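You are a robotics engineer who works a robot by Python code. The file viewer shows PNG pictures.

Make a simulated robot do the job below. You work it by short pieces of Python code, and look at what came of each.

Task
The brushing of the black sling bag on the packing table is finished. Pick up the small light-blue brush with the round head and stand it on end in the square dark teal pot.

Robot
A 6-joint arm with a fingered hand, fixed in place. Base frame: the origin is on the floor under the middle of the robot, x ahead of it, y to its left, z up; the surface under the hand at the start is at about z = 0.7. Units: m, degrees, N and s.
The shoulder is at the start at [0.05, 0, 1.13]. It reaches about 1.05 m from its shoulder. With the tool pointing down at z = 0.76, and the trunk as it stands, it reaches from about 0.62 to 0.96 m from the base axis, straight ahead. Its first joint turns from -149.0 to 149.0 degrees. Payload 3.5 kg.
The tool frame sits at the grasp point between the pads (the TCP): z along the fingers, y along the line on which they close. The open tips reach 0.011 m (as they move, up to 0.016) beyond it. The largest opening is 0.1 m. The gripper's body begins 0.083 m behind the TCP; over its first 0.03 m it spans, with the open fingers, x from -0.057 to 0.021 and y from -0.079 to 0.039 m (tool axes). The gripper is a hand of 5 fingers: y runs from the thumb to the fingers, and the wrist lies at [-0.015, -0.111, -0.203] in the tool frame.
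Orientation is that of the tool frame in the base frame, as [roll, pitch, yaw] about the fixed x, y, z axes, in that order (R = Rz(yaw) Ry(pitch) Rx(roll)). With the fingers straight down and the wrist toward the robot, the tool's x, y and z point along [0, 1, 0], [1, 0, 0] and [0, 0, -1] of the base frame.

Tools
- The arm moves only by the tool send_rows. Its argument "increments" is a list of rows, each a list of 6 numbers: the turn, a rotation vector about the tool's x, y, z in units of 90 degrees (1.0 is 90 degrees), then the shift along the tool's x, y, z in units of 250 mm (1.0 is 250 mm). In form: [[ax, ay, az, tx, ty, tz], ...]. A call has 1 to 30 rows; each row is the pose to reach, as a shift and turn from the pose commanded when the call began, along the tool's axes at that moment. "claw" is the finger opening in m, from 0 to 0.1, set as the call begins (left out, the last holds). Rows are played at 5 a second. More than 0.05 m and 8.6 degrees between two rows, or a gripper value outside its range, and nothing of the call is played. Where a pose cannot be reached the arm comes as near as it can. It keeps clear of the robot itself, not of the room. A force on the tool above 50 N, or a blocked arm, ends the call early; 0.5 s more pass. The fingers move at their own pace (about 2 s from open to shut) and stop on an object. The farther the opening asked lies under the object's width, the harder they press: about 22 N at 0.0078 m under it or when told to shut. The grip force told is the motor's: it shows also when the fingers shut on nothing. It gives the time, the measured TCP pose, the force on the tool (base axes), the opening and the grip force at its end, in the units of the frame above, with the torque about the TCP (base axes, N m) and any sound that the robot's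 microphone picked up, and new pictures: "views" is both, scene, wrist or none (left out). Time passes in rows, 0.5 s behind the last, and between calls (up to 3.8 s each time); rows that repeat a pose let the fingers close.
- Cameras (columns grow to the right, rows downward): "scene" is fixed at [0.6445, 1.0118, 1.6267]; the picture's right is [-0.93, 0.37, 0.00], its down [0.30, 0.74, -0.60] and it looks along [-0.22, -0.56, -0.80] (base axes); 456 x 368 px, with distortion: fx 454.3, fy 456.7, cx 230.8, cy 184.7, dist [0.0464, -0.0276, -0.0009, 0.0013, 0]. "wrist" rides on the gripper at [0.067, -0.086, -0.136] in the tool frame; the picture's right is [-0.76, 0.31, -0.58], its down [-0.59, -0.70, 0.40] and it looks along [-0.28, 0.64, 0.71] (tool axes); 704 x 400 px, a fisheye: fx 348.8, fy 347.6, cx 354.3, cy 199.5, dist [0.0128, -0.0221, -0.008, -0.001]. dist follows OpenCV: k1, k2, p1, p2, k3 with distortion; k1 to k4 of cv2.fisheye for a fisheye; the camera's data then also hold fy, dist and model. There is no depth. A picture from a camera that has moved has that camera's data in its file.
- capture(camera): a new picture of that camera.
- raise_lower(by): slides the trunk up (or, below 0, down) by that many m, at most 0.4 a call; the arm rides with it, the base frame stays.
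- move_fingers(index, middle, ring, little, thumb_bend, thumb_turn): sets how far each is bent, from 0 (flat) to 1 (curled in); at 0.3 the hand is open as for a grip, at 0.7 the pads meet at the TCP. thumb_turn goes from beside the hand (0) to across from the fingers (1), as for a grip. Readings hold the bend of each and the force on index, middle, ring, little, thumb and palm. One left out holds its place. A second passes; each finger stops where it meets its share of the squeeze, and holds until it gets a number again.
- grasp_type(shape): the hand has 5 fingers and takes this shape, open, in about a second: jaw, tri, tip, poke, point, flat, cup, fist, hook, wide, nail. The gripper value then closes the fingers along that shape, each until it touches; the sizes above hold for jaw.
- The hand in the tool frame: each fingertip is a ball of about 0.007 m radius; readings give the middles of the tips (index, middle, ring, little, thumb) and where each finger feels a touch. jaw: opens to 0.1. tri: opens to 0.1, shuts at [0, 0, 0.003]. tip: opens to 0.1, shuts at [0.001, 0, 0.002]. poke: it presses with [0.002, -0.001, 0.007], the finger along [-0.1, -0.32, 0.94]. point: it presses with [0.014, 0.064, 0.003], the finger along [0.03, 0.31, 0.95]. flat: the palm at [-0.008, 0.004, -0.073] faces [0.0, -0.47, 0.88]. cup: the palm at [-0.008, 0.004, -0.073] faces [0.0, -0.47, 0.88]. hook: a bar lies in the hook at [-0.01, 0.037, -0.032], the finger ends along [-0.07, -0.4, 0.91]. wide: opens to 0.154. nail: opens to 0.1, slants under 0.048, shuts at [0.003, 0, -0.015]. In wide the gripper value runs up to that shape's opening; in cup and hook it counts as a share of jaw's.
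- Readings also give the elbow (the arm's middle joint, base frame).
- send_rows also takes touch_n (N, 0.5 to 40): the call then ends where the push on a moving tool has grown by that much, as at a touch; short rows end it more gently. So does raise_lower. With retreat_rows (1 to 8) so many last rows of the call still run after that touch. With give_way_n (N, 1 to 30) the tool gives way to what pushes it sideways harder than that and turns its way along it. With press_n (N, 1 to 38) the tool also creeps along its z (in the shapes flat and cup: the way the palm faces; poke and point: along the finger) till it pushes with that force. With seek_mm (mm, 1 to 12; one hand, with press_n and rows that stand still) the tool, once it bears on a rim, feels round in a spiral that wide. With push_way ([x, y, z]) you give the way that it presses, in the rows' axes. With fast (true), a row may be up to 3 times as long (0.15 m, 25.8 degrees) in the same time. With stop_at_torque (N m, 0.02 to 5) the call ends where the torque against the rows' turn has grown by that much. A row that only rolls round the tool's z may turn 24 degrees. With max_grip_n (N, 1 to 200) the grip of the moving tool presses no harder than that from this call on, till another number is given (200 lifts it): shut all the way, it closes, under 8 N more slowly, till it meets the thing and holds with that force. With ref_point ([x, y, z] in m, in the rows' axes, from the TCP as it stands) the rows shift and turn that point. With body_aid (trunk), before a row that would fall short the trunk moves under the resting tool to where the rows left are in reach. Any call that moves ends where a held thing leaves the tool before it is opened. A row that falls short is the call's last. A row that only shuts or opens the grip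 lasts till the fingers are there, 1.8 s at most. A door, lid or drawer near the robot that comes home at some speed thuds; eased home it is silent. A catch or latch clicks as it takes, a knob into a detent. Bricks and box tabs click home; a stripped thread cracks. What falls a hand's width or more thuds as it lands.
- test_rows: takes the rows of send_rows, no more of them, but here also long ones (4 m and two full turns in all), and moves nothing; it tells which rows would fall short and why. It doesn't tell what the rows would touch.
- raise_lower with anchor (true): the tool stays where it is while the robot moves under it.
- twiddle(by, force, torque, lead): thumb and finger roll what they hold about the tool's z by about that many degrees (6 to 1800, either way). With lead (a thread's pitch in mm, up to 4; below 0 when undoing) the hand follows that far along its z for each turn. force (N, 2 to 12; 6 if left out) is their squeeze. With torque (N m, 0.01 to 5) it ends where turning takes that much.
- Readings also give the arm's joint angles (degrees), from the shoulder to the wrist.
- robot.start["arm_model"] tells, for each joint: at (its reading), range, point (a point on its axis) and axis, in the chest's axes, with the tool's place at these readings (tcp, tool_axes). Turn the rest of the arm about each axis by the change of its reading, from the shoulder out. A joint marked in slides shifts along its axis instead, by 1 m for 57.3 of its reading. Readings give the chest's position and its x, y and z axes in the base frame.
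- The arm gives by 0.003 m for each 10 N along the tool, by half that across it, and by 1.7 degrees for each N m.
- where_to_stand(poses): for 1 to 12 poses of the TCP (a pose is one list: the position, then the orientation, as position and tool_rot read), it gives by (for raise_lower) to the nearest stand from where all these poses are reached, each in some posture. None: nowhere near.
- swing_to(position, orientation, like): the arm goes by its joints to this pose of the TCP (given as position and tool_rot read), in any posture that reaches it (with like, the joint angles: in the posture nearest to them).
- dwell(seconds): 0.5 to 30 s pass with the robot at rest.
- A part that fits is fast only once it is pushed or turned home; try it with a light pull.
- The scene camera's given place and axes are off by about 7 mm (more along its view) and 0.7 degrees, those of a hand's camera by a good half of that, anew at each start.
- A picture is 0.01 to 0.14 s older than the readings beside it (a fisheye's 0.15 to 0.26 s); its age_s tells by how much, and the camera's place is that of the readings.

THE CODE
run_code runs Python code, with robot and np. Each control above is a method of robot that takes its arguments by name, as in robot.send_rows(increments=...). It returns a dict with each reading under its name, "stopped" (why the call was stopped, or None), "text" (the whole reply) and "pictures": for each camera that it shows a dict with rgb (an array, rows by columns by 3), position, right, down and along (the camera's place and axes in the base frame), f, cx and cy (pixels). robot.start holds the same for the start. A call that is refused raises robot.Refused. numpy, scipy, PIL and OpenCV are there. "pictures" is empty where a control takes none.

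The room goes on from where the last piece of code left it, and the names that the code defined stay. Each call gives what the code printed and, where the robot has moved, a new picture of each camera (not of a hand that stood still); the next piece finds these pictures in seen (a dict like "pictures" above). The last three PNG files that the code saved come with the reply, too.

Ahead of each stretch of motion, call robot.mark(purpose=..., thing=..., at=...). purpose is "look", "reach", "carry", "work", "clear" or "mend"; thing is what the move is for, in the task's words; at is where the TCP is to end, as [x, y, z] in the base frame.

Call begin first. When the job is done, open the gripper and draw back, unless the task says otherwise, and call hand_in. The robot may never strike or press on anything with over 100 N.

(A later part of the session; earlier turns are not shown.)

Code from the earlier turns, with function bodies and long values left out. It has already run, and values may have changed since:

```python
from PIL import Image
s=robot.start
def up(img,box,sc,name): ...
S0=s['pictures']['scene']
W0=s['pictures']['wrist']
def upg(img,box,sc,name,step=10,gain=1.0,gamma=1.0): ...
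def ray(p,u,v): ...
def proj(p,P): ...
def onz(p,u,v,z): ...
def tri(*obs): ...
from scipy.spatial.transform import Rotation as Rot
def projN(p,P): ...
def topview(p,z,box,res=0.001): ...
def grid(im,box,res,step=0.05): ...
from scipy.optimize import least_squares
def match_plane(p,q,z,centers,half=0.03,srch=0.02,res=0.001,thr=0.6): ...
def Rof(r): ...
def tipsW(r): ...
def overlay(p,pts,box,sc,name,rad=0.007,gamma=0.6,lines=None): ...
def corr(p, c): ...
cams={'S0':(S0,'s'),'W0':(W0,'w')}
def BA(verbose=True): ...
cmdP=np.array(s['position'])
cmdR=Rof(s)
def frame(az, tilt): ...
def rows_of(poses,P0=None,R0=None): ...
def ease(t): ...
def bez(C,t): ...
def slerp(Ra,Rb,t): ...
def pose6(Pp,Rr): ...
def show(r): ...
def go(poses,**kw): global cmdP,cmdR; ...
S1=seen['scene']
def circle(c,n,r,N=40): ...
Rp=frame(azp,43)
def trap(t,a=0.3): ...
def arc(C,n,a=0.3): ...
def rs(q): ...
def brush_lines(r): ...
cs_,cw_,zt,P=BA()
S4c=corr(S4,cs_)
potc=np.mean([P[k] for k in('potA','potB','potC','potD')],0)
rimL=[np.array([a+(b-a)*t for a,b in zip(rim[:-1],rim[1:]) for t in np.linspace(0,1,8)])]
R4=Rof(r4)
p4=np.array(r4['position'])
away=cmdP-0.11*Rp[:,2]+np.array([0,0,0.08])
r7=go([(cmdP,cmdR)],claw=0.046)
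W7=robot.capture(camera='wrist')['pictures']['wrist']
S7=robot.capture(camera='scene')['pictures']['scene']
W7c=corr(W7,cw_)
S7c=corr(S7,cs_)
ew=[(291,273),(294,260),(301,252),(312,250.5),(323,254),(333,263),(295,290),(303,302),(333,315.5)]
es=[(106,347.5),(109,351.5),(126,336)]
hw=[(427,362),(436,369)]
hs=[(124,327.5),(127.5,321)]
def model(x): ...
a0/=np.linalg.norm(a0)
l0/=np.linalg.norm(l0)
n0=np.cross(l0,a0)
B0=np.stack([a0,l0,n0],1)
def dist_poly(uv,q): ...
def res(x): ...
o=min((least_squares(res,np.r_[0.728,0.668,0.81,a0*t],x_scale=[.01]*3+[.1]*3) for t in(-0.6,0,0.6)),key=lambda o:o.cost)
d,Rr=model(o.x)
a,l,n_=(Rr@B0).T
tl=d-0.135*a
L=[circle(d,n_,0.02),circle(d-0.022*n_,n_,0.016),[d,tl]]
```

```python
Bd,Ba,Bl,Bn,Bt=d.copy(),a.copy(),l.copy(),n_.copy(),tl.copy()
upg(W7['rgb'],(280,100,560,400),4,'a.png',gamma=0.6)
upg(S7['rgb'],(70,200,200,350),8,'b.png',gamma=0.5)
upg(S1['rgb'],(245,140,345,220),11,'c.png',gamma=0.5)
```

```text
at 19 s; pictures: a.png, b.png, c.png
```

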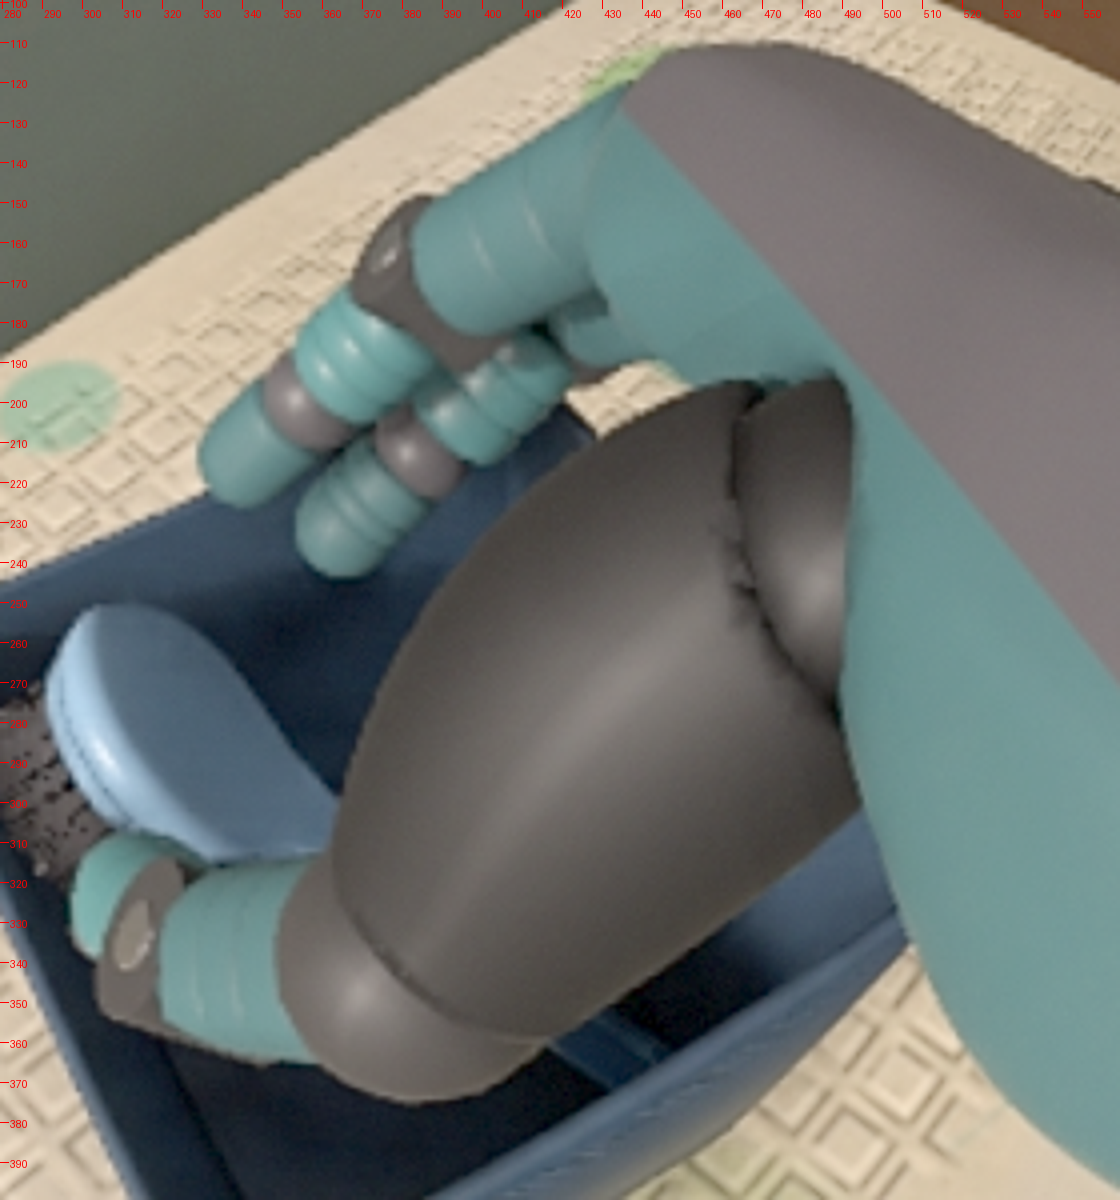

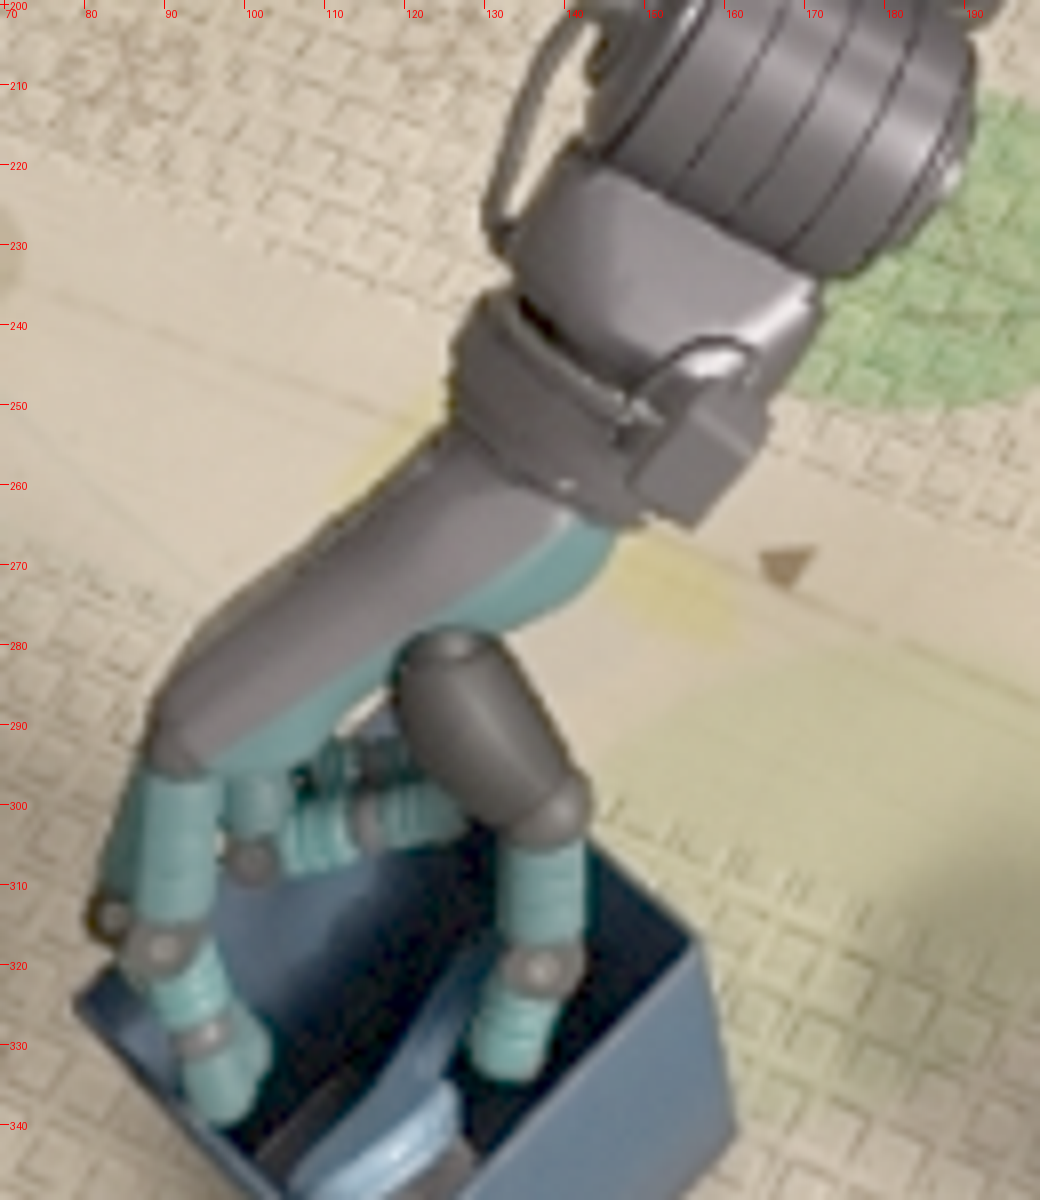

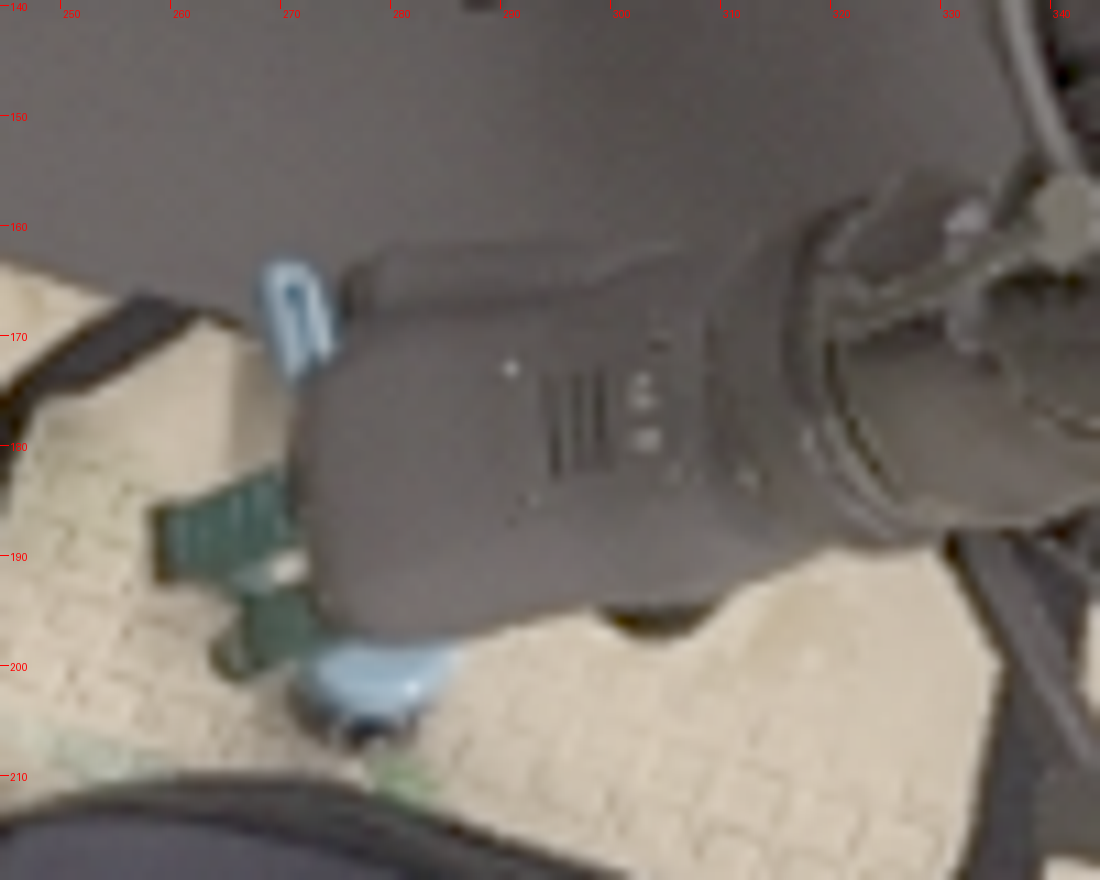

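```python
R7=Rof(r7);p7=np.array(r7['position'])
def tt(X): return R7.T@(X-p7)
J={'idx tip':((96.7,336.5),(341,213.5)),'idx DIP':((94.7,329.3),(358,200)),'idx PIP':((89.7,318.5),(384,169)),'idx MCP':((92,292),(458,137)),
   'mid DIP':((93,325.5),(384,213)),'mid PIP':((84,314),(409,182)),
   'ring PIP':((101,307),(462,218)),
   'th IP':((136.8,321),(322,337)),'th MCP':((137.5,299.5),(385,338)),'th CMC':((125.5,284),(500,232))}
for k,(a_,b_) in J.items():
    X,e=tri((S7c,*a_),(W7c,*b_));print(k,tt(X),np.round(e,4))
def onx(p,uv,xv,Rr,pp):
    o,dd=ray(p,*uv);o=Rr.T@(o-pp);dd=Rr.T@dd;return o+dd*(xv-o[0])/dd[0]
for k,uv,xv in[('mid PIP',(84,314),-0.01),('ring PIP',(101,307),-0.027),('ring DIP',(115.5,303),-0.025),('lit PIP',(107.5,296.5),-0.041),('lit DIP',(116.5,294.5),-0.036)]:
    print(k,onx(S7c,uv,xv,R7,p7))
print('closed, at hover')
for k,uv,xv in[('idx PIP',(67.5,283),0.011),('idx DIP',(76,296),0.01),('mid PIP',(60.5,280.5),-0.01),('ring PIP',(81.5,271.5),-0.027),('ring DIP',(96.5,262),-0.025),('lit PIP',(88.5,256),-0.041),('th IP',(117,287.5),0),('th MCP',(120,263.5),0)]:
    print(k,onx(S4c,uv,xv,R4,p4))
print('open, start')
Sc=corr(S0,cs_)
for k,uv,xv in[('idx MCP',(402,50),0.012),('idx PIP',(386,73),0.01),('mid PIP',(373.5,66.5),-0.01),('mid MCP',(390,42),-0.009),('ring MCP',(388,29),-0.028),('lit MCP',(392,18),-0.047),('lit PIP',(374,45),-0.046)]:
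    print(k,onx(Sc,uv,xv,Rof(s),np.array(s['position'])))
```

```text
idx tip [0.0075 0.0298 0.0042] [0.0003 0.0003]
idx DIP [ 0.0073  0.032  -0.0096] [0. 0.]
idx PIP [ 0.0106  0.0375 -0.0319] [0.0002 0.0002]
idx MCP [ 0.0068  0.029  -0.0771] [0.0005 0.0005]
mid DIP [-0.011   0.0387 -0.0078] [0.0007 0.0007]
mid PIP [-0.0089  0.0501 -0.0297] [0.0031 0.0031]
ring PIP [-0.0312  0.0292 -0.0393] [0.0067 0.0067]
th IP [ 0.0007 -0.0413 -0.0136] [0.0008 0.0008]
th MCP [-0.0001 -0.046  -0.0529] [0.0005 0.0005]
th CMC [ 0.0053 -0.0273 -0.0905] [0.0049 0.0049]
mid PIP [-0.01   0.052 -0.032]
ring PIP [-0.027   0.0254 -0.0347]
ring DIP [-0.025  -0.0015 -0.0403]
lit PIP [-0.041   0.0151 -0.0477]
lit DIP [-0.036  -0.0026 -0.0519]
closed, at hover
idx PIP [ 0.011   0.0315 -0.0318]
idx DIP [ 0.01    0.0221 -0.0103]
mid PIP [-0.01    0.0479 -0.0292]
ring PIP [-0.027   0.0204 -0.0345]
ring DIP [-0.025  -0.0045 -0.048 ]
lit PIP [-0.041   0.0107 -0.0539]
th IP [ 0.     -0.0364 -0.0134]
th MCP [ 0.     -0.0447 -0.0503]
open, start
idx MCP [ 0.012   0.0296 -0.0783]
idx PIP [ 0.01    0.0448 -0.0362]
mid PIP [-0.01    0.057  -0.0388]
mid MCP [-0.009   0.0394 -0.0821]
ring MCP [-0.028   0.0341 -0.0928]
lit MCP [-0.047   0.0154 -0.0967]
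lit PIP [-0.046   0.0372 -0.0519]
at 19 s; pictures: none, as the robot has not moved
```

```python
def hand(w):
    # capsules (a,b,r) in the tool frame for shape tri at opening w
    h=w/2+0.007; k=(0.046-w)/0.046
    it=[0.0085,h,0.003];idp=[0.008,h+0.003,-0.010];ip=[0.0106,0.0375-0.013*k,-0.032];im=[0.009,0.028,-0.078]
    mt=[-0.0085,h,0.004];md=[-0.010,h+0.010,-0.008];mp=[-0.01,0.052-0.010*k,-0.030];mm=[-0.009,0.032,-0.08]
    tt_=[0,-h-0.002,0.004];ti=[0,-h-0.012,-0.013];tm=[0,-0.046+0.008*k,-0.051];tc=[0,-0.027,-0.09]
    rp=[-0.027,0.024,-0.035];rd=[-0.025,-0.002,-0.042];rt=[-0.024,-0.017,-0.044];rm=[-0.028,0.026,-0.084]
    lp=[-0.042,0.014,-0.049];ld=[-0.036,-0.003,-0.053];lt=[-0.033,-0.016,-0.05];lm=[-0.047,0.014,-0.09]
    C=[('it',it,idp,.007),('im',idp,ip,.008),('ip',ip,im,.0085),('mt',mt,md,.007),('mm',md,mp,.008),('mp',mp,mm,.0085),
       ('tt',tt_,ti,.008),('tm',ti,tm,.0085),('tc',tm,tc,.013),('rp',rp,rm,.008),('rd',rp,rd,.008),('rt',rd,rt,.007),('lp',lp,lm,.008),('ld',lp,ld,.008),('lt',ld,lt,.007),
       ('palm',lm,[-0.045,-0.045,-0.125],.013)]
    N=[];X=[];Rd=[]
    for nme,a_,b_,r_ in C:
        for t in np.linspace(0,1,9): N.append(nme);X.append(np.array(a_)*(1-t)+np.array(b_)*t);Rd.append(r_)
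    return N,np.array(X),np.array(Rd)
e1=(P['potC']+P['potD']-P['potA']-P['potB']);e2=(P['potB']+P['potC']-P['potA']-P['potD'])
e1[2]=e2[2]=0;print(np.linalg.norm(e1)/2,np.linalg.norm(e2)/2)
th=(np.arctan2(e1[1],e1[0])+np.arctan2(e2[1],e2[0])-np.pi/2)/2
e1=np.array([np.cos(th),np.sin(th),0]);e2=np.array([-np.sin(th),np.cos(th),0]);print(np.degrees(th))
ZR=0.8266
def potdist(X):
    q=X-potc;x=np.abs(q@e1);y=np.abs(q@e2);z=X[:,2]
    hw=0.0482-0.0045*np.clip((ZR-z)/0.122,0,1)
    m=np.maximum(x,y)
    d2=np.where(m<hw,hw-m,np.hypot(np.maximum(x-hw,0),np.maximum(y-hw,0)))
    return np.hypot(np.maximum(d2-0.0016,0),np.maximum(z-ZR,0))
HM={}
def clear(p,Rr,w):
    if w not in HM: HM[w]=hand(w)
    N,X,Rd=HM[w];c=potdist(p+X@Rr.T)-Rd;i=c.argmin();return c[i],N[i]
SH=np.array([0.0517,0.0,1.1293]);WT=np.array([-0.0156,-0.1106,-0.2032])
def slide(p,Rr): return 3.03+(np.linalg.norm(p+Rr@WT-SH)-0.533)*57.3
print('now',clear(p7,R7,0.046),slide(p7,R7))
Bl=np.cross(Ba,Bn);print(Ba,Bl,Bn,(Bd-potc)@e1,(Bd-potc)@e2)
def bframe(a_,n__): return np.stack([a_,np.cross(a_,n__),-n__],1)   # x toward head, y right, z toward bristles
BF=bframe(Ba,Bn);print(np.linalg.det(BF))
lean=np.radians(26.5)
af=e2*np.sin(lean)+np.array([0,0,np.cos(lean)]);nf=-e2*np.cos(lean)+np.array([0,0,np.sin(lean)])
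BFf=bframe(af,nf);Df=np.r_[(potc+0.0218*e2)[:2],0.8265]
def grel(pitch,roll,skew): return (Rot.from_euler('x',roll,degrees=True)*Rot.from_euler('z',skew,degrees=True)*Rot.from_euler('y',-pitch,degrees=True)).as_matrix()
out=[]
for s_ in(0.026,0.030,0.034,0.038):
    best=[]
    for pitch in range(6,40,2):
        for roll in range(-30,31,3):
            for skew in(-8,-4,0,4,8):
                Gr=grel(pitch,roll,skew);off=np.array([-s_,0,0])+0.001*Gr[:,2]
                Rr=BF@Gr;p=Bd+BF@off;Rf=BFf@Gr;pf=Df+BFf@off
                if slide(p,Rr)>18.8 or slide(pf,Rf)>18.8: continue
                c=clear(p,Rr,0.034);c2=clear(pf,Rf,0.028)
                best.append((min(c[0],c2[0]),pitch,roll,skew,round(c[0],4),c[1],round(c2[0],4),c2[1],round(slide(p,Rr),1),round(slide(pf,Rf),1)))
    best.sort(reverse=True);print(s_)
    for b_ in best[:4]+[q for q in best if q[3]==0][:4]: print('  ',b_[1:])
```

```text
0.0996011008751999 0.09980816221124035
28.808476160090823
now (np.float64(0.0028350022220201207), 'tt') 16.881189519413496
[0.2254 0.6314 0.742 ] [ 0.9711 -0.0845 -0.2231] [ 0.0782 -0.7708  0.6322] 0.027422286250219172 0.02220745716951627
0.9999999999999992
0.026
   (20, -6, -8, np.float64(-0.008), 'rp', np.float64(-0.0078), 'tc', np.float64(18.7), np.float64(17.8))
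   (18, -6, -4, np.float64(-0.008), 'rp', np.float64(-0.008), 'rp', np.float64(18.8), np.float64(18.0))
   (16, -6, -4, np.float64(-0.008), 'rp', np.float64(-0.008), 'rp', np.float64(18.5), np.float64(18.0))
   (22, -9, -8, np.float64(-0.008), 'lp', np.float64(-0.0085), 'tm', np.float64(18.8), np.float64(17.3))
   (16, -9, 0, np.float64(-0.0085), 'mp', np.float64(-0.0078), 'rp', np.float64(18.7), np.float64(17.6))
   (16, -12, 0, np.float64(-0.0082), 'mp', np.float64(-0.0085), 'tm', np.float64(18.6), np.float64(17.3))
   (16, -15, 0, np.float64(-0.008), 'rp', np.float64(-0.0085), 'tm', np.float64(18.6), np.float64(16.9))
   (16, -18, 0, np.float64(-0.008), 'lp', np.float64(-0.0085), 'tm', np.float64(18.6), np.float64(16.6))
0.03
   (22, -15, -8, np.float64(-0.008), 'lp', np.float64(-0.0085), 'tm', np.float64(18.6), np.float64(16.7))
   (22, -18, -8, np.float64(-0.008), 'lp', np.float64(-0.0085), 'tm', np.float64(18.7), np.float64(16.4))
   (22, -21, -8, np.float64(-0.007), 'lp', np.float64(-0.0085), 'tm', np.float64(18.7), np.float64(16.1))
   (20, -15, -4, np.float64(-0.008), 'lp', np.float64(-0.0085), 'tm', np.float64(18.7), np.float64(16.8))
   (18, -15, 0, np.float64(-0.0083), 'mp', np.float64(-0.0085), 'tm', np.float64(18.7), np.float64(16.9))
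   (18, -18, 0, np.float64(-0.008), 'lp', np.float64(-0.0085), 'tm', np.float64(18.7), np.float64(16.6))
   (18, -21, 0, np.float64(-0.008), 'lp', np.float64(-0.0085), 'tm', np.float64(18.8), np.float64(16.3))
   (16, -6, 0, np.float64(-0.0085), 'mp', np.float64(-0.0083), 'tc', np.float64(18.7), np.float64(18.1))
0.034
   (24, -15, -8, np.float64(-0.008), 'lp', np.float64(-0.0085), 'tm', np.float64(18.8), np.float64(16.7))
   (22, -15, -8, np.float64(-0.008), 'lp', np.float64(-0.0085), 'tm', np.float64(18.5), np.float64(16.7))
   (22, -18, -8, np.float64(-0.008), 'lp', np.float64(-0.0085), 'tm', np.float64(18.6), np.float64(16.4))
   (22, -21, -8, np.float64(-0.008), 'lp', np.float64(-0.0085), 'tm', np.float64(18.6), np.float64(16.2))
   (18, -18, 0, np.float64(-0.0085), 'mp', np.float64(-0.0085), 'tm', np.float64(18.6), np.float64(16.6))
   (18, -21, 0, np.float64(-0.008), 'mp', np.float64(-0.0085), 'tm', np.float64(18.7), np.float64(16.4))
   (18, -24, 0, np.float64(-0.008), 'lp', np.float64(-0.0085), 'tm', np.float64(18.8), np.float64(16.1))
   (16, -18, 0, np.float64(-0.0085), 'mp', np.float64(-0.0085), 'tm', np.float64(18.4), np.float64(16.7))
0.038
   (24, -15, -8, np.float64(-0.008), 'rp', np.float64(-0.0085), 'tm', np.float64(18.7), np.float64(16.7))
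   (24, -18, -8, np.float64(-0.008), 'lp', np.float64(-0.0085), 'tm', np.float64(18.7), np.float64(16.4))
   (22, -15, -8, np.float64(-0.008), 'rp', np.float64(-0.0085), 'tm', np.float64(18.4), np.float64(16.8))
   (22, -18, -4, np.float64(-0.008), 'rp', np.float64(-0.0085), 'tm', np.float64(18.8), np.float64(16.6))
   (20, -18, 0, np.float64(-0.0085), 'mp', np.float64(-0.0085), 'tm', np.float64(18.8), np.float64(16.7))
   (18, -18, 0, np.float64(-0.0085), 'mp', np.float64(-0.0085), 'tm', np.float64(18.5), np.float64(16.7))
   (18, -21, 0, np.float64(-0.0085), 'mp', np.float64(-0.0085), 'mp', np.float64(18.6), np.float64(16.4))
   (18, -24, 0, np.float64(-0.0085), 'mp', np.float64(-0.0085), 'mp', np.float64(18.7), np.float64(16.2))
at 19 s; pictures: none, as the robot has not moved
```

```python
def hand(w):
    h=w/2+0.007; k=(0.046-w)/0.046
    it=[0.003,h,0.003];idp=[0.004,h+0.003,-0.010];ip=[0.007,0.0375-0.013*k,-0.032];im=[0.009,0.028,-0.078]
    tt_=[0,-h-0.002,0.004];ti=[0,-h-0.012,-0.013];tm=[0,-0.046+0.008*k,-0.051];tc=[0,-0.027,-0.09];tmid=[0,-0.038+0.004*k,-0.070]
    mm=np.array([-0.009,0.032,-0.08]);rm=np.array([-0.028,0.026,-0.084]);lm=np.array([-0.047,0.014,-0.09]);f=np.array([0,0.77,0.64])
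    C=[('it',it,idp,.007),('im',idp,ip,.008),('ip',ip,im,.0085),('mid',mm,mm+0.091*f,.0085),('ring',rm,rm+0.088*f+[-0.003,0,0],.008),('lit',lm,lm+0.075*f+[-0.007,0,0],.008),
       ('tt',tt_,ti,.008),('tm',ti,tm,.0085),('tM',tm,tm,.0105),('tc',tmid,tc,.013),('palm',lm+[0,-0.008,-0.002],[-0.045,-0.045,-0.118],.013),('palm2',lm+[0,-0.008,-0.002],[0,0.015,-0.085],.013)]
    N=[];X=[];Rd=[]
    for nme,a_,b_,r_ in C:
        for t in np.linspace(0,1,15): N.append(nme);X.append(np.array(a_)*(1-t)+np.array(b_)*t);Rd.append(r_)
    return N,np.array(X),np.array(Rd)
HM={}
for s_ in(0.024,0.028,0.032):
    best=[]
    for pitch in range(8,32,2):
        for roll in range(-30,22,3):
            for skew in(-8,-4,0,4,8):
                Gr=grel(pitch,roll,skew);off=np.array([-s_,0,0])+0.0*Gr[:,2]
                Rr=BF@Gr;p=Bd+BF@off;Rf=BFf@Gr;pf=Df+BFf@off
                if slide(p,Rr)>18.8 or slide(pf,Rf)>18.8: continue
                c=clear(p,Rr,0.03);c2,sh=max((clear(pf+sh*e1,Rf,0.024),sh) for sh in np.arange(-0.012,0.021,0.002))
                best.append((min(c[0],c2[0]),pitch,roll,skew,round(float(c[0]),4),c[1],round(float(c2[0]),4),c2[1],round(float(sh),3),round(float(slide(p,Rr)),1),round(float(slide(pf,Rf)),1)))
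    best.sort(reverse=True);print(s_)
    for b_ in best[:4]+[q for q in best if q[3]==0][:4]: print('  ',b_[1:])
box=(0.24,0.34,0.36,0.47)
A=topview(corr(W0,cw_),0.727,box,0.00015)
Image.fromarray(grid(A,box,0.00015,0.01)).save('a.png')
```

```text
0.024
   (14, -9, 4, 0.0023, 'mid', 0.0021, 'tM', 0.008, 18.8, 17.7)
   (14, -12, 4, 0.0023, 'mid', 0.0021, 'ip', 0.012, 18.7, 17.3)
   (12, -9, 4, 0.0028, 'mid', 0.0018, 'ip', 0.01, 18.5, 17.7)
   (12, -6, 4, 0.0019, 'ip', 0.0018, 'ip', 0.008, 18.7, 18.2)
   (12, -6, 0, 0.0015, 'ip', 0.0016, 'ip', 0.01, 18.4, 18.1)
   (14, -9, 0, 0.0013, 'mid', 0.0019, 'tM', 0.012, 18.5, 17.6)
   (16, -15, 0, 0.0018, 'mid', 0.0012, 'tM', 0.016, 18.6, 16.8)
   (14, -12, 0, 0.0016, 'mid', 0.001, 'tM', 0.014, 18.4, 17.2)
0.028
   (18, -12, 0, 0.0011, 'mid', 0.0006, 'tM', 0.014, 18.8, 17.2)
   (14, -3, 0, 0.0008, 'ip', 0.0006, 'ip', 0.008, 18.7, 18.6)
   (14, -9, 4, 0.003, 'mid', 0.0005, 'tM', 0.01, 18.7, 17.7)
   (16, -6, 0, 0.0013, 'mid', 0.0005, 'ip', 0.01, 18.7, 18.1)
   (18, -12, 0, 0.0011, 'mid', 0.0006, 'tM', 0.014, 18.8, 17.2)
   (14, -3, 0, 0.0008, 'ip', 0.0006, 'ip', 0.008, 18.7, 18.6)
   (16, -6, 0, 0.0013, 'mid', 0.0005, 'ip', 0.01, 18.7, 18.1)
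   (16, -9, 0, 0.0013, 'mid', 0.0005, 'ip', 0.012, 18.6, 17.6)
0.032
   (14, -3, 0, 0.0017, 'ip', -0.0, 'tM', 0.008, 18.6, 18.6)
   (14, -12, 8, 0.0007, 'ip', -0.0002, 'ip', 0.012, 18.8, 17.5)
   (16, -6, 0, 0.0023, 'mid', -0.0003, 'tM', 0.01, 18.6, 18.1)
   (18, -3, -4, -0.0001, 'mid', -0.0003, 'ip', 0.01, 18.7, 18.4)
   (14, -3, 0, 0.0017, 'ip', -0.0, 'tM', 0.008, 18.6, 18.6)
   (16, -6, 0, 0.0023, 'mid', -0.0003, 'tM', 0.01, 18.6, 18.1)
   (18, -9, 0, 0.0016, 'mid', -0.0004, 'tM', 0.012, 18.8, 17.6)
   (12, -3, 0, -0.0, 'ip', -0.0004, 'tM', 0.008, 18.4, 18.7)
at 19 s; pictures: a.png
```

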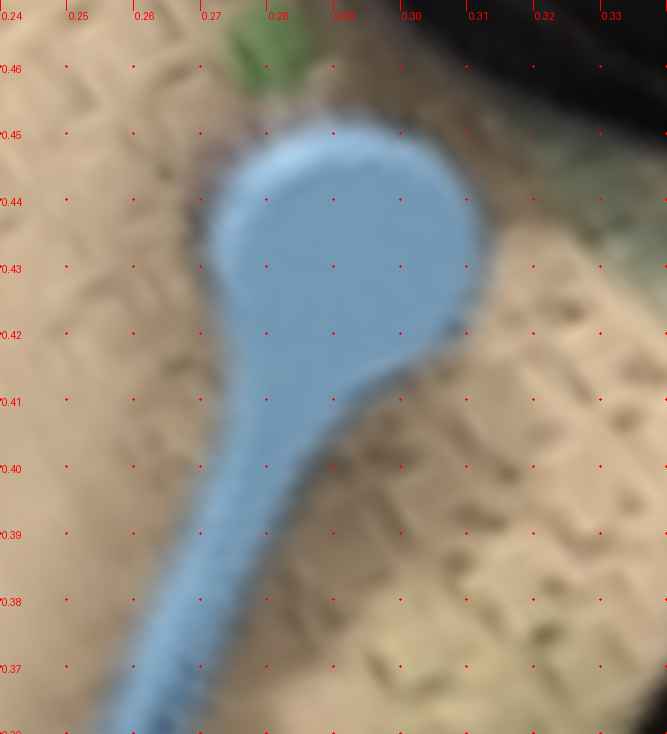

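```python
s_=0.029;Gr=grel(16,-8,1)
Rm=BF@Gr;Nk=Bd-s_*Ba;Gm=Nk-0.001*Rm[:,2]
print(Rm,'tilt',np.degrees(np.arccos(-Rm[2,2])),Gm,slide(Gm,Rm))
for name,dirn in(('along z',-Rm[:,2]),('mix',(-Rm[:,2]+[0,0,1])/2),('up',np.array([0,0,1.]))):
    dirn=dirn/np.linalg.norm(dirn)
    print(name,[(round(float(clear(Gm+t*dirn,Rm,0.03)[0]),4),clear(Gm+t*dirn,Rm,0.03)[1]) for t in(0,0.005,0.01,0.02,0.03,0.045,0.06,0.08)])
preM=Gm+0.082*((-Rm[:,2]+[0,0,1])/np.linalg.norm(-Rm[:,2]+[0,0,1]))
print(preM,cmdP)
p0,R0=cmdP.copy(),cmdR.copy();n=5
pathU=[(bez([p0,p0+[-0.004,-0.008,0.025],preM],ease(i/n)),slerp(R0,Rm,ease(i/n))) for i in range(1,n+1)]
for q,Rr in pathU: print(q,q+Rr@np.array(r7['fingertips'][0]),q+Rr@np.array(r7['fingertips'][1]),potdist(q+np.array(r7['fingertips']+[[-0.01,0.052,-0.031],[-0.027,0.025,-0.035]])@Rr.T))
print(robot.test_rows(increments=rows_of(pathU+[(Gm,Rm),(Df+BFf@np.array([-s_,0,0])+0.008*e1,BFf@Gr)]))['text'])
```

```text
[[ 0.2489  0.9685 -0.0113]
 [ 0.8108 -0.2019  0.5494]
 [ 0.5297 -0.1459 -0.8355]] tilt 33.330922670893436 [0.7263 0.6519 0.7875] 18.67389196311514
along z [(0.0026, 'mid'), (0.0055, 'ip'), (0.0057, 'ip'), (0.0047, 'ip'), (0.0055, 'im'), (0.0071, 'im'), (0.0095, 'it'), (0.0172, 'it')]
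mix [(0.0026, 'mid'), (0.0049, 'ip'), (0.0058, 'ip'), (0.0082, 'ip'), (0.0108, 'im'), (0.0138, 'it'), (0.0199, 'it'), (0.0342, 'it')]
up [(0.0026, 'mid'), (0.0039, 'mid'), (0.0045, 'ip'), (0.0058, 'im'), (0.0069, 'im'), (0.008, 'it'), (0.0154, 'it'), (0.0326, 'it')]
[0.7267 0.6284 0.866 ] [0.7287 0.6577 0.8346]
[0.728  0.6561 0.8392] [0.7586 0.6567 0.8414] [0.7547 0.6465 0.8308] [0.0152 0.0124 0.0342 0.0303 0.0159 0.0285 0.0225]
[0.7267 0.6506 0.8497] [0.7574 0.6518 0.8504] [0.7532 0.6412 0.8403] [0.0248 0.0208 0.0451 0.0428 0.0277 0.0383 0.0324]
[0.7261 0.6415 0.8594] [0.7567 0.6435 0.8583] [0.7522 0.6324 0.8489] [0.0337 0.0304 0.0568 0.0557 0.0414 0.0474 0.0429]
[0.7264 0.6324 0.8646] [0.7569 0.6349 0.862 ] [0.7522 0.6233 0.8533] [0.0386 0.0321 0.064  0.0637 0.0482 0.0531 0.0496]
[0.7267 0.6284 0.866 ] [0.7572 0.6311 0.8628] [0.7524 0.6194 0.8544] [0.04   0.0312 0.0661 0.0661 0.0489 0.055  0.052 ]
rows 7 max step 0.082 37.21
every row is in reach
fingertips at the last pose, as now bent (base frame): [[0.746, 0.668, 0.805], [0.75, 0.659, 0.793], [0.723, 0.599, 0.811], [0.728, 0.588, 0.81], [0.691, 0.641, 0.797]]
at 19 s; pictures: scene, wrist
```

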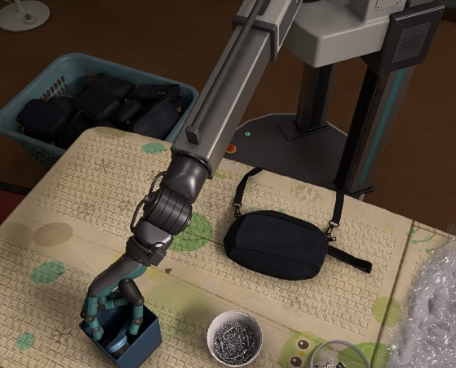

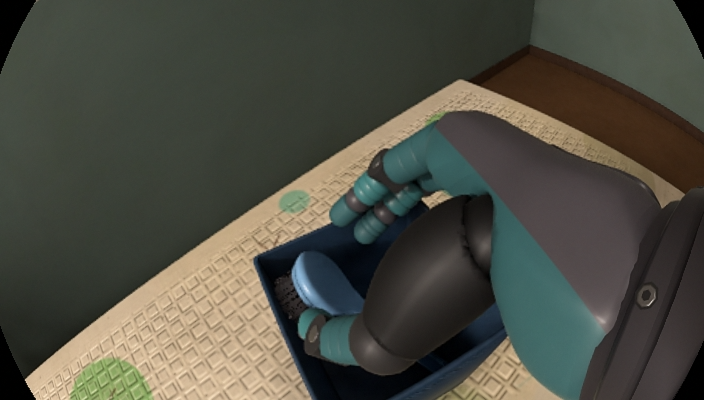

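```python
robot.mark(purpose='mend',thing='small light-blue brush',at=[float(v) for v in Gm])
r8=go(pathU)
r9=robot.move_fingers(index=0.59,middle=0.0,ring=0.0,little=0.0,thumb_bend=0.60,thumb_turn=0.93);print(r9['text'])
```

```text
rows 5 max step 0.0133 4.38
clock: 20.6
position: [0.7249, 0.6286, 0.8667]
tool_rot: [-170.0, -32.1, 72.5]
force: [-0.2, 0.6, 0.3]
ft_torque: [0.01, -0.03, 0.02]
gripper_width: 0.0465
grip_force: 0.2
shape: tri
bend: [0.52, 0.52, 0.94, 0.96, 0.51, 1.0]
finger forces: [0.1, 0.0, 0.1, 0.1, 0.1, 0.1]
fingertips: [[0.0079, 0.0292, 0.0043], [-0.0071, 0.0284, 0.0045], [-0.0241, -0.0175, -0.0414], [-0.0329, -0.0165, -0.049], [-0.0001, -0.0315, 0.0031]]
joint angles: [-42.8, 83.7, 0.0, 17.0, -13.0, -44.3, 74.3]
elbow: [0.5443, 0.4565, 1.057]
joints allow a turn about the tool's z of: [20.0, -30.0]
trunk travel left (down, up): [-0.625, 0.085]
chest position: [-0.0004, 0.0014, 1.1292]
chest axes: [[1.0, 0.0001, 0.0006], [-0.0001, 1.0, -0.0018], [-0.0006, 0.0018, 1.0]]
clock: 21.9
position: [0.7249, 0.6288, 0.8667]
tool_rot: [-170.0, -32.1, 72.5]
force: [-0.2, -0.4, -0.4]
mean force: [0.22, 0.02, -0.4]
ft_torque: [0.03, 0.02, 0.02]
gripper_width: 0.0263
grip_force: 0.1
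shape: fingers
bend: [0.6, 0.3, 0.83, 0.88, 0.52, 0.96]
finger forces: [0.0, 0.1, 0.1, 0.0, 0.0, 0.0]
fingertips: [[0.0054, 0.0191, 0.0041], [-0.0111, 0.0574, 0.0015], [-0.0258, -0.0069, -0.0247], [-0.0359, -0.0103, -0.0374], [0.0087, -0.0212, 0.0034]]
joint angles: [-42.8, 83.7, 0.0, 17.0, -13.1, -44.3, 74.3]
elbow: [0.5445, 0.4588, 1.0538]
trunk travel left (down, up): [-0.625, 0.085]
chest position: [-0.0004, 0.0014, 1.1292]
chest axes: [[1.0, 0.0, 0.0006], [0.0, 1.0, -0.0019], [-0.0006, 0.0019, 1.0]]
at 22 s; pictures: scene, wrist
```

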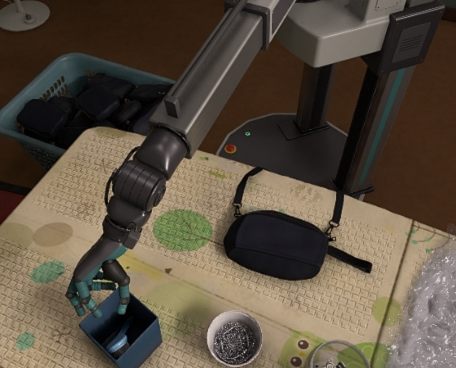

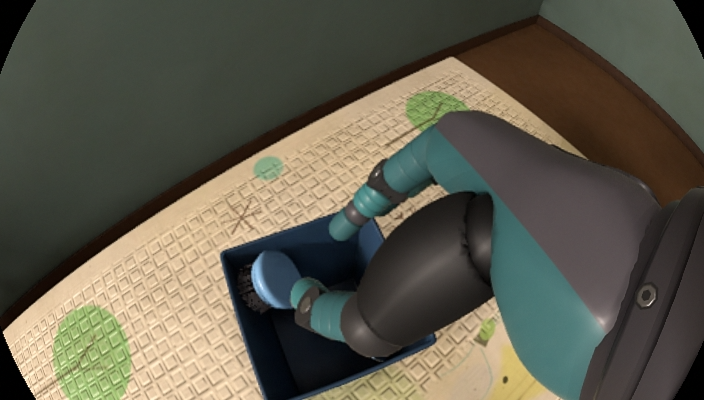

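```python
c=robot.capture(camera='wrist');print(c['text']);W9=c['pictures']['wrist'];r10=c
S9=robot.capture(camera='scene')['pictures']['scene']
W9c=corr(W9,cw_);S9c=corr(S9,cs_)
L=[circle(Bd,Bn,0.02),circle(Bd-0.022*Bn,Bn,0.016),[Bd,Bt]]
overlay(W9c,[],(205,190,455,400),5,'a.png',lines=rimL+L,gamma=0.5)
upg(S9['rgb'],(50,240,175,368),9,'b.png',gamma=0.45)
```

```text
taken
at 22 s; pictures: a.png, b.png
```

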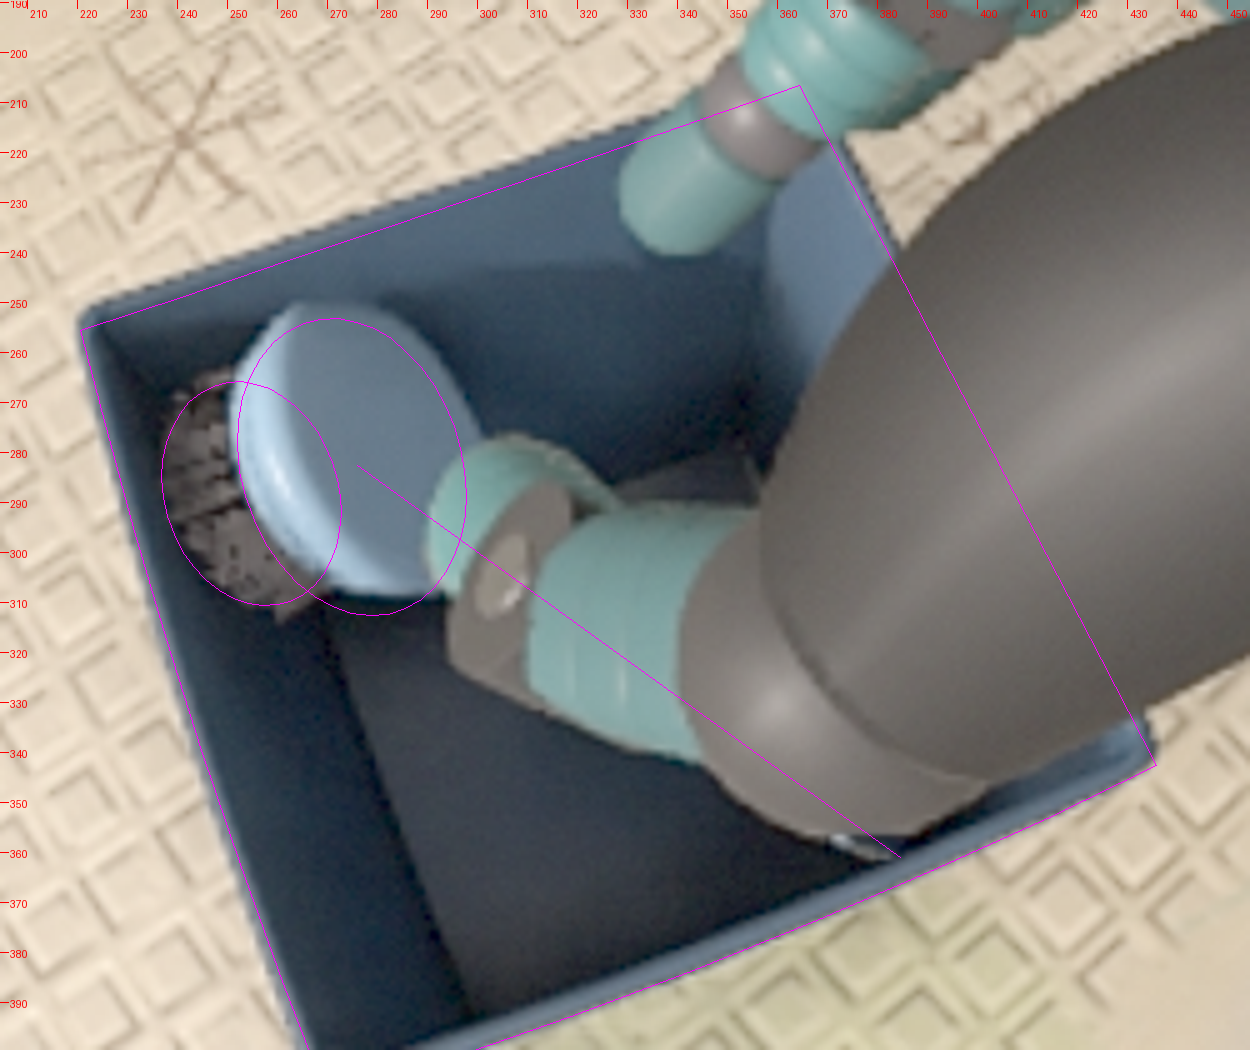

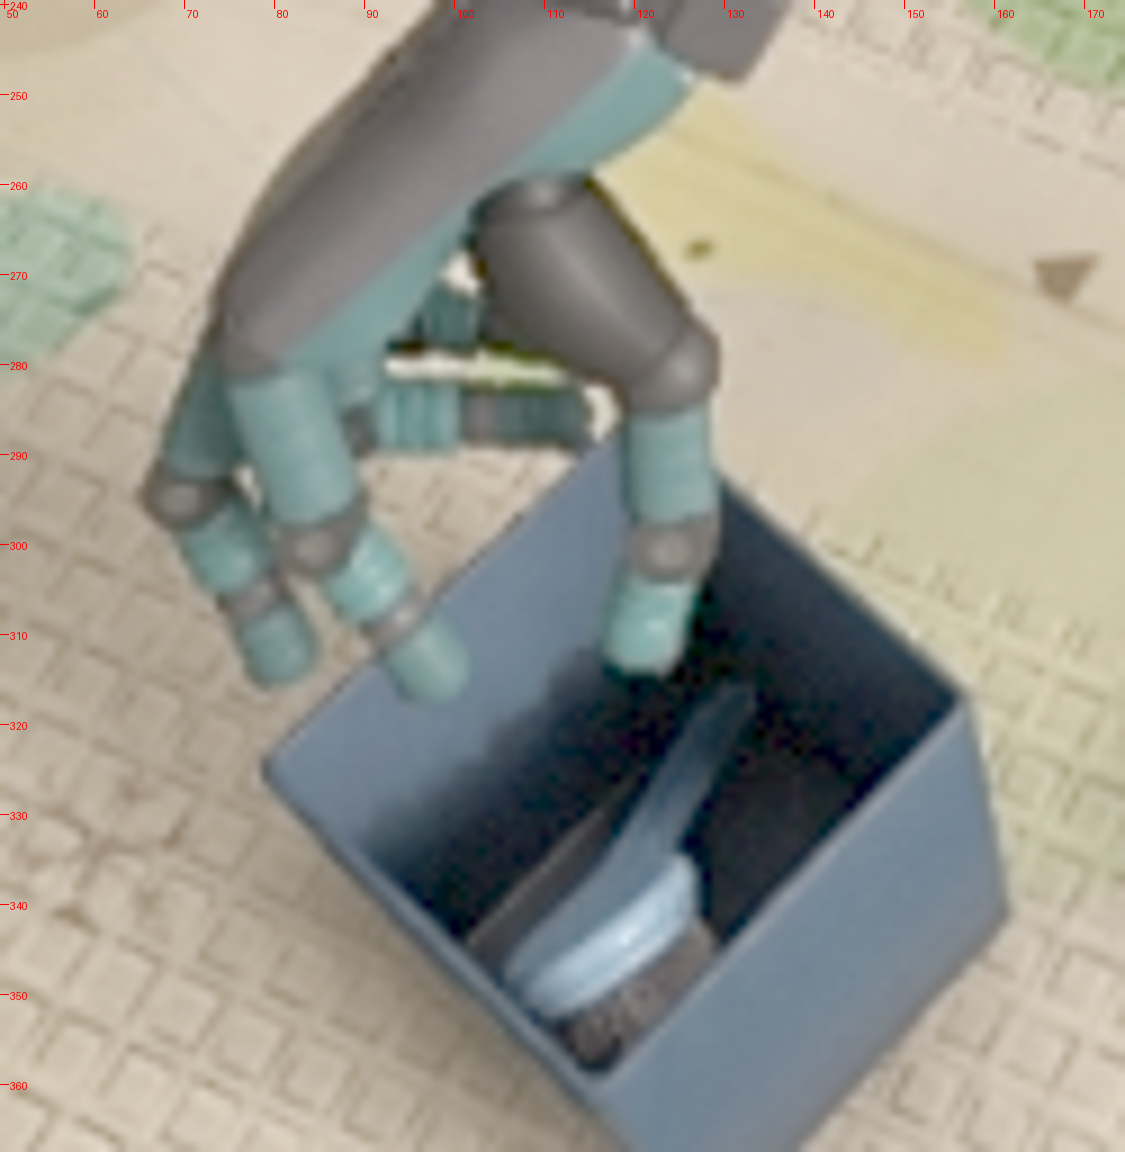

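```python
r10=robot.dwell(seconds=0.5);print(r10['text'])
```

```text
clock: 22.4
position: [0.7249, 0.6288, 0.8667]
tool_rot: [-170.0, -32.1, 72.5]
force: [0.6, -0.3, -0.3]
mean force: [-0.13, -0.19, -0.15]
ft_torque: [-0.01, -0.02, 0.0]
gripper_width: 0.0276
grip_force: 0.1
shape: fingers
bend: [0.59, 0.22, 0.78, 0.83, 0.49, 0.96]
finger forces: [0.1, 0.1, 0.1, 0.1, 0.0, 0.1]
fingertips: [[0.0058, 0.0208, 0.0043], [-0.0114, 0.0698, -0.0017], [-0.0263, 0.0009, -0.0168], [-0.037, -0.0045, -0.0304], [0.0087, -0.0212, 0.0034]]
joint angles: [-42.8, 83.7, 0.0, 17.0, -13.1, -44.3, 74.3]
elbow: [0.5445, 0.4588, 1.0538]
trunk travel left (down, up): [-0.625, 0.085]
chest position: [-0.0004, 0.0014, 1.1292]
chest axes: [[1.0, 0.0, 0.0006], [0.0, 1.0, -0.0019], [-0.0006, 0.0019, 1.0]]
at 22 s; pictures: scene, wrist
```

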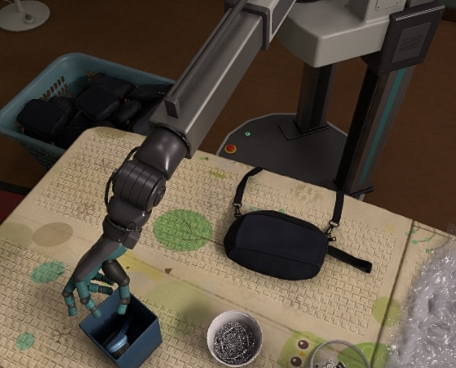

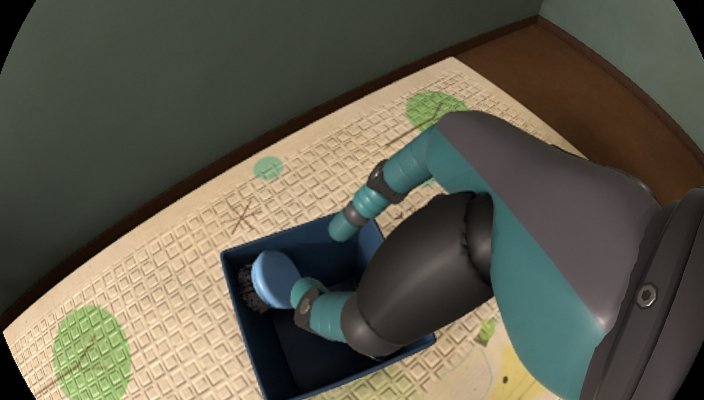

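```python
r=robot.move_fingers(thumb_turn=0.953)
r11=robot.dwell(seconds=2.5);print(r11['text'])
```

```text
clock: 26.2
position: [0.7249, 0.6288, 0.8667]
tool_rot: [-170.0, -32.1, 72.5]
force: [0.3, -0.4, -0.4]
mean force: [0.05, 0.0, -0.01]
ft_torque: [0.01, 0.0, 0.01]
gripper_width: 0.0236
grip_force: 0.0
shape: fingers
bend: [0.6, 0.0, 0.17, 0.18, 0.44, 0.98]
finger forces: [0.0, 0.0, 0.0, 0.0, 0.0, 0.0]
fingertips: [[0.0058, 0.0208, 0.0043], [-0.0116, 0.1025, -0.0219], [-0.031, 0.0756, -0.0155], [-0.0493, 0.061, -0.0301], [0.0055, -0.0179, 0.0001]]
joint angles: [-42.8, 83.7, 0.0, 17.0, -13.1, -44.3, 74.3]
elbow: [0.5445, 0.4588, 1.0538]
trunk travel left (down, up): [-0.625, 0.085]
chest position: [-0.0004, 0.0014, 1.1292]
chest axes: [[1.0, 0.0, 0.0006], [0.0, 1.0, -0.0019], [-0.0006, 0.0019, 1.0]]
at 26 s; pictures: scene, wrist
```

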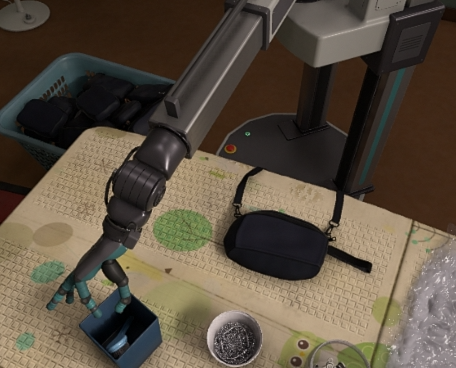

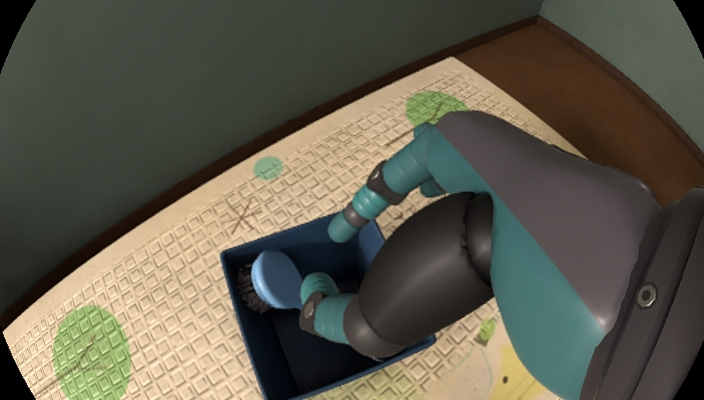

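```python
W11=seen['wrist'];S11=seen['scene']
cams['W7']=(W7,'w');cams['W11']=(W11,'w')
upg(W11['rgb'],(205,130,455,400),4,'a.png',gamma=0.5)
overlay(corr(S11,cs_),list(tipsW(r11)),(40,245,175,368),9,'b.png',gamma=0.45)
upg(W11['rgb'],(215,235,325,325),11,'c.png',gamma=0.5)
```

```text
at 26 s; pictures: a.png, b.png, c.png
```

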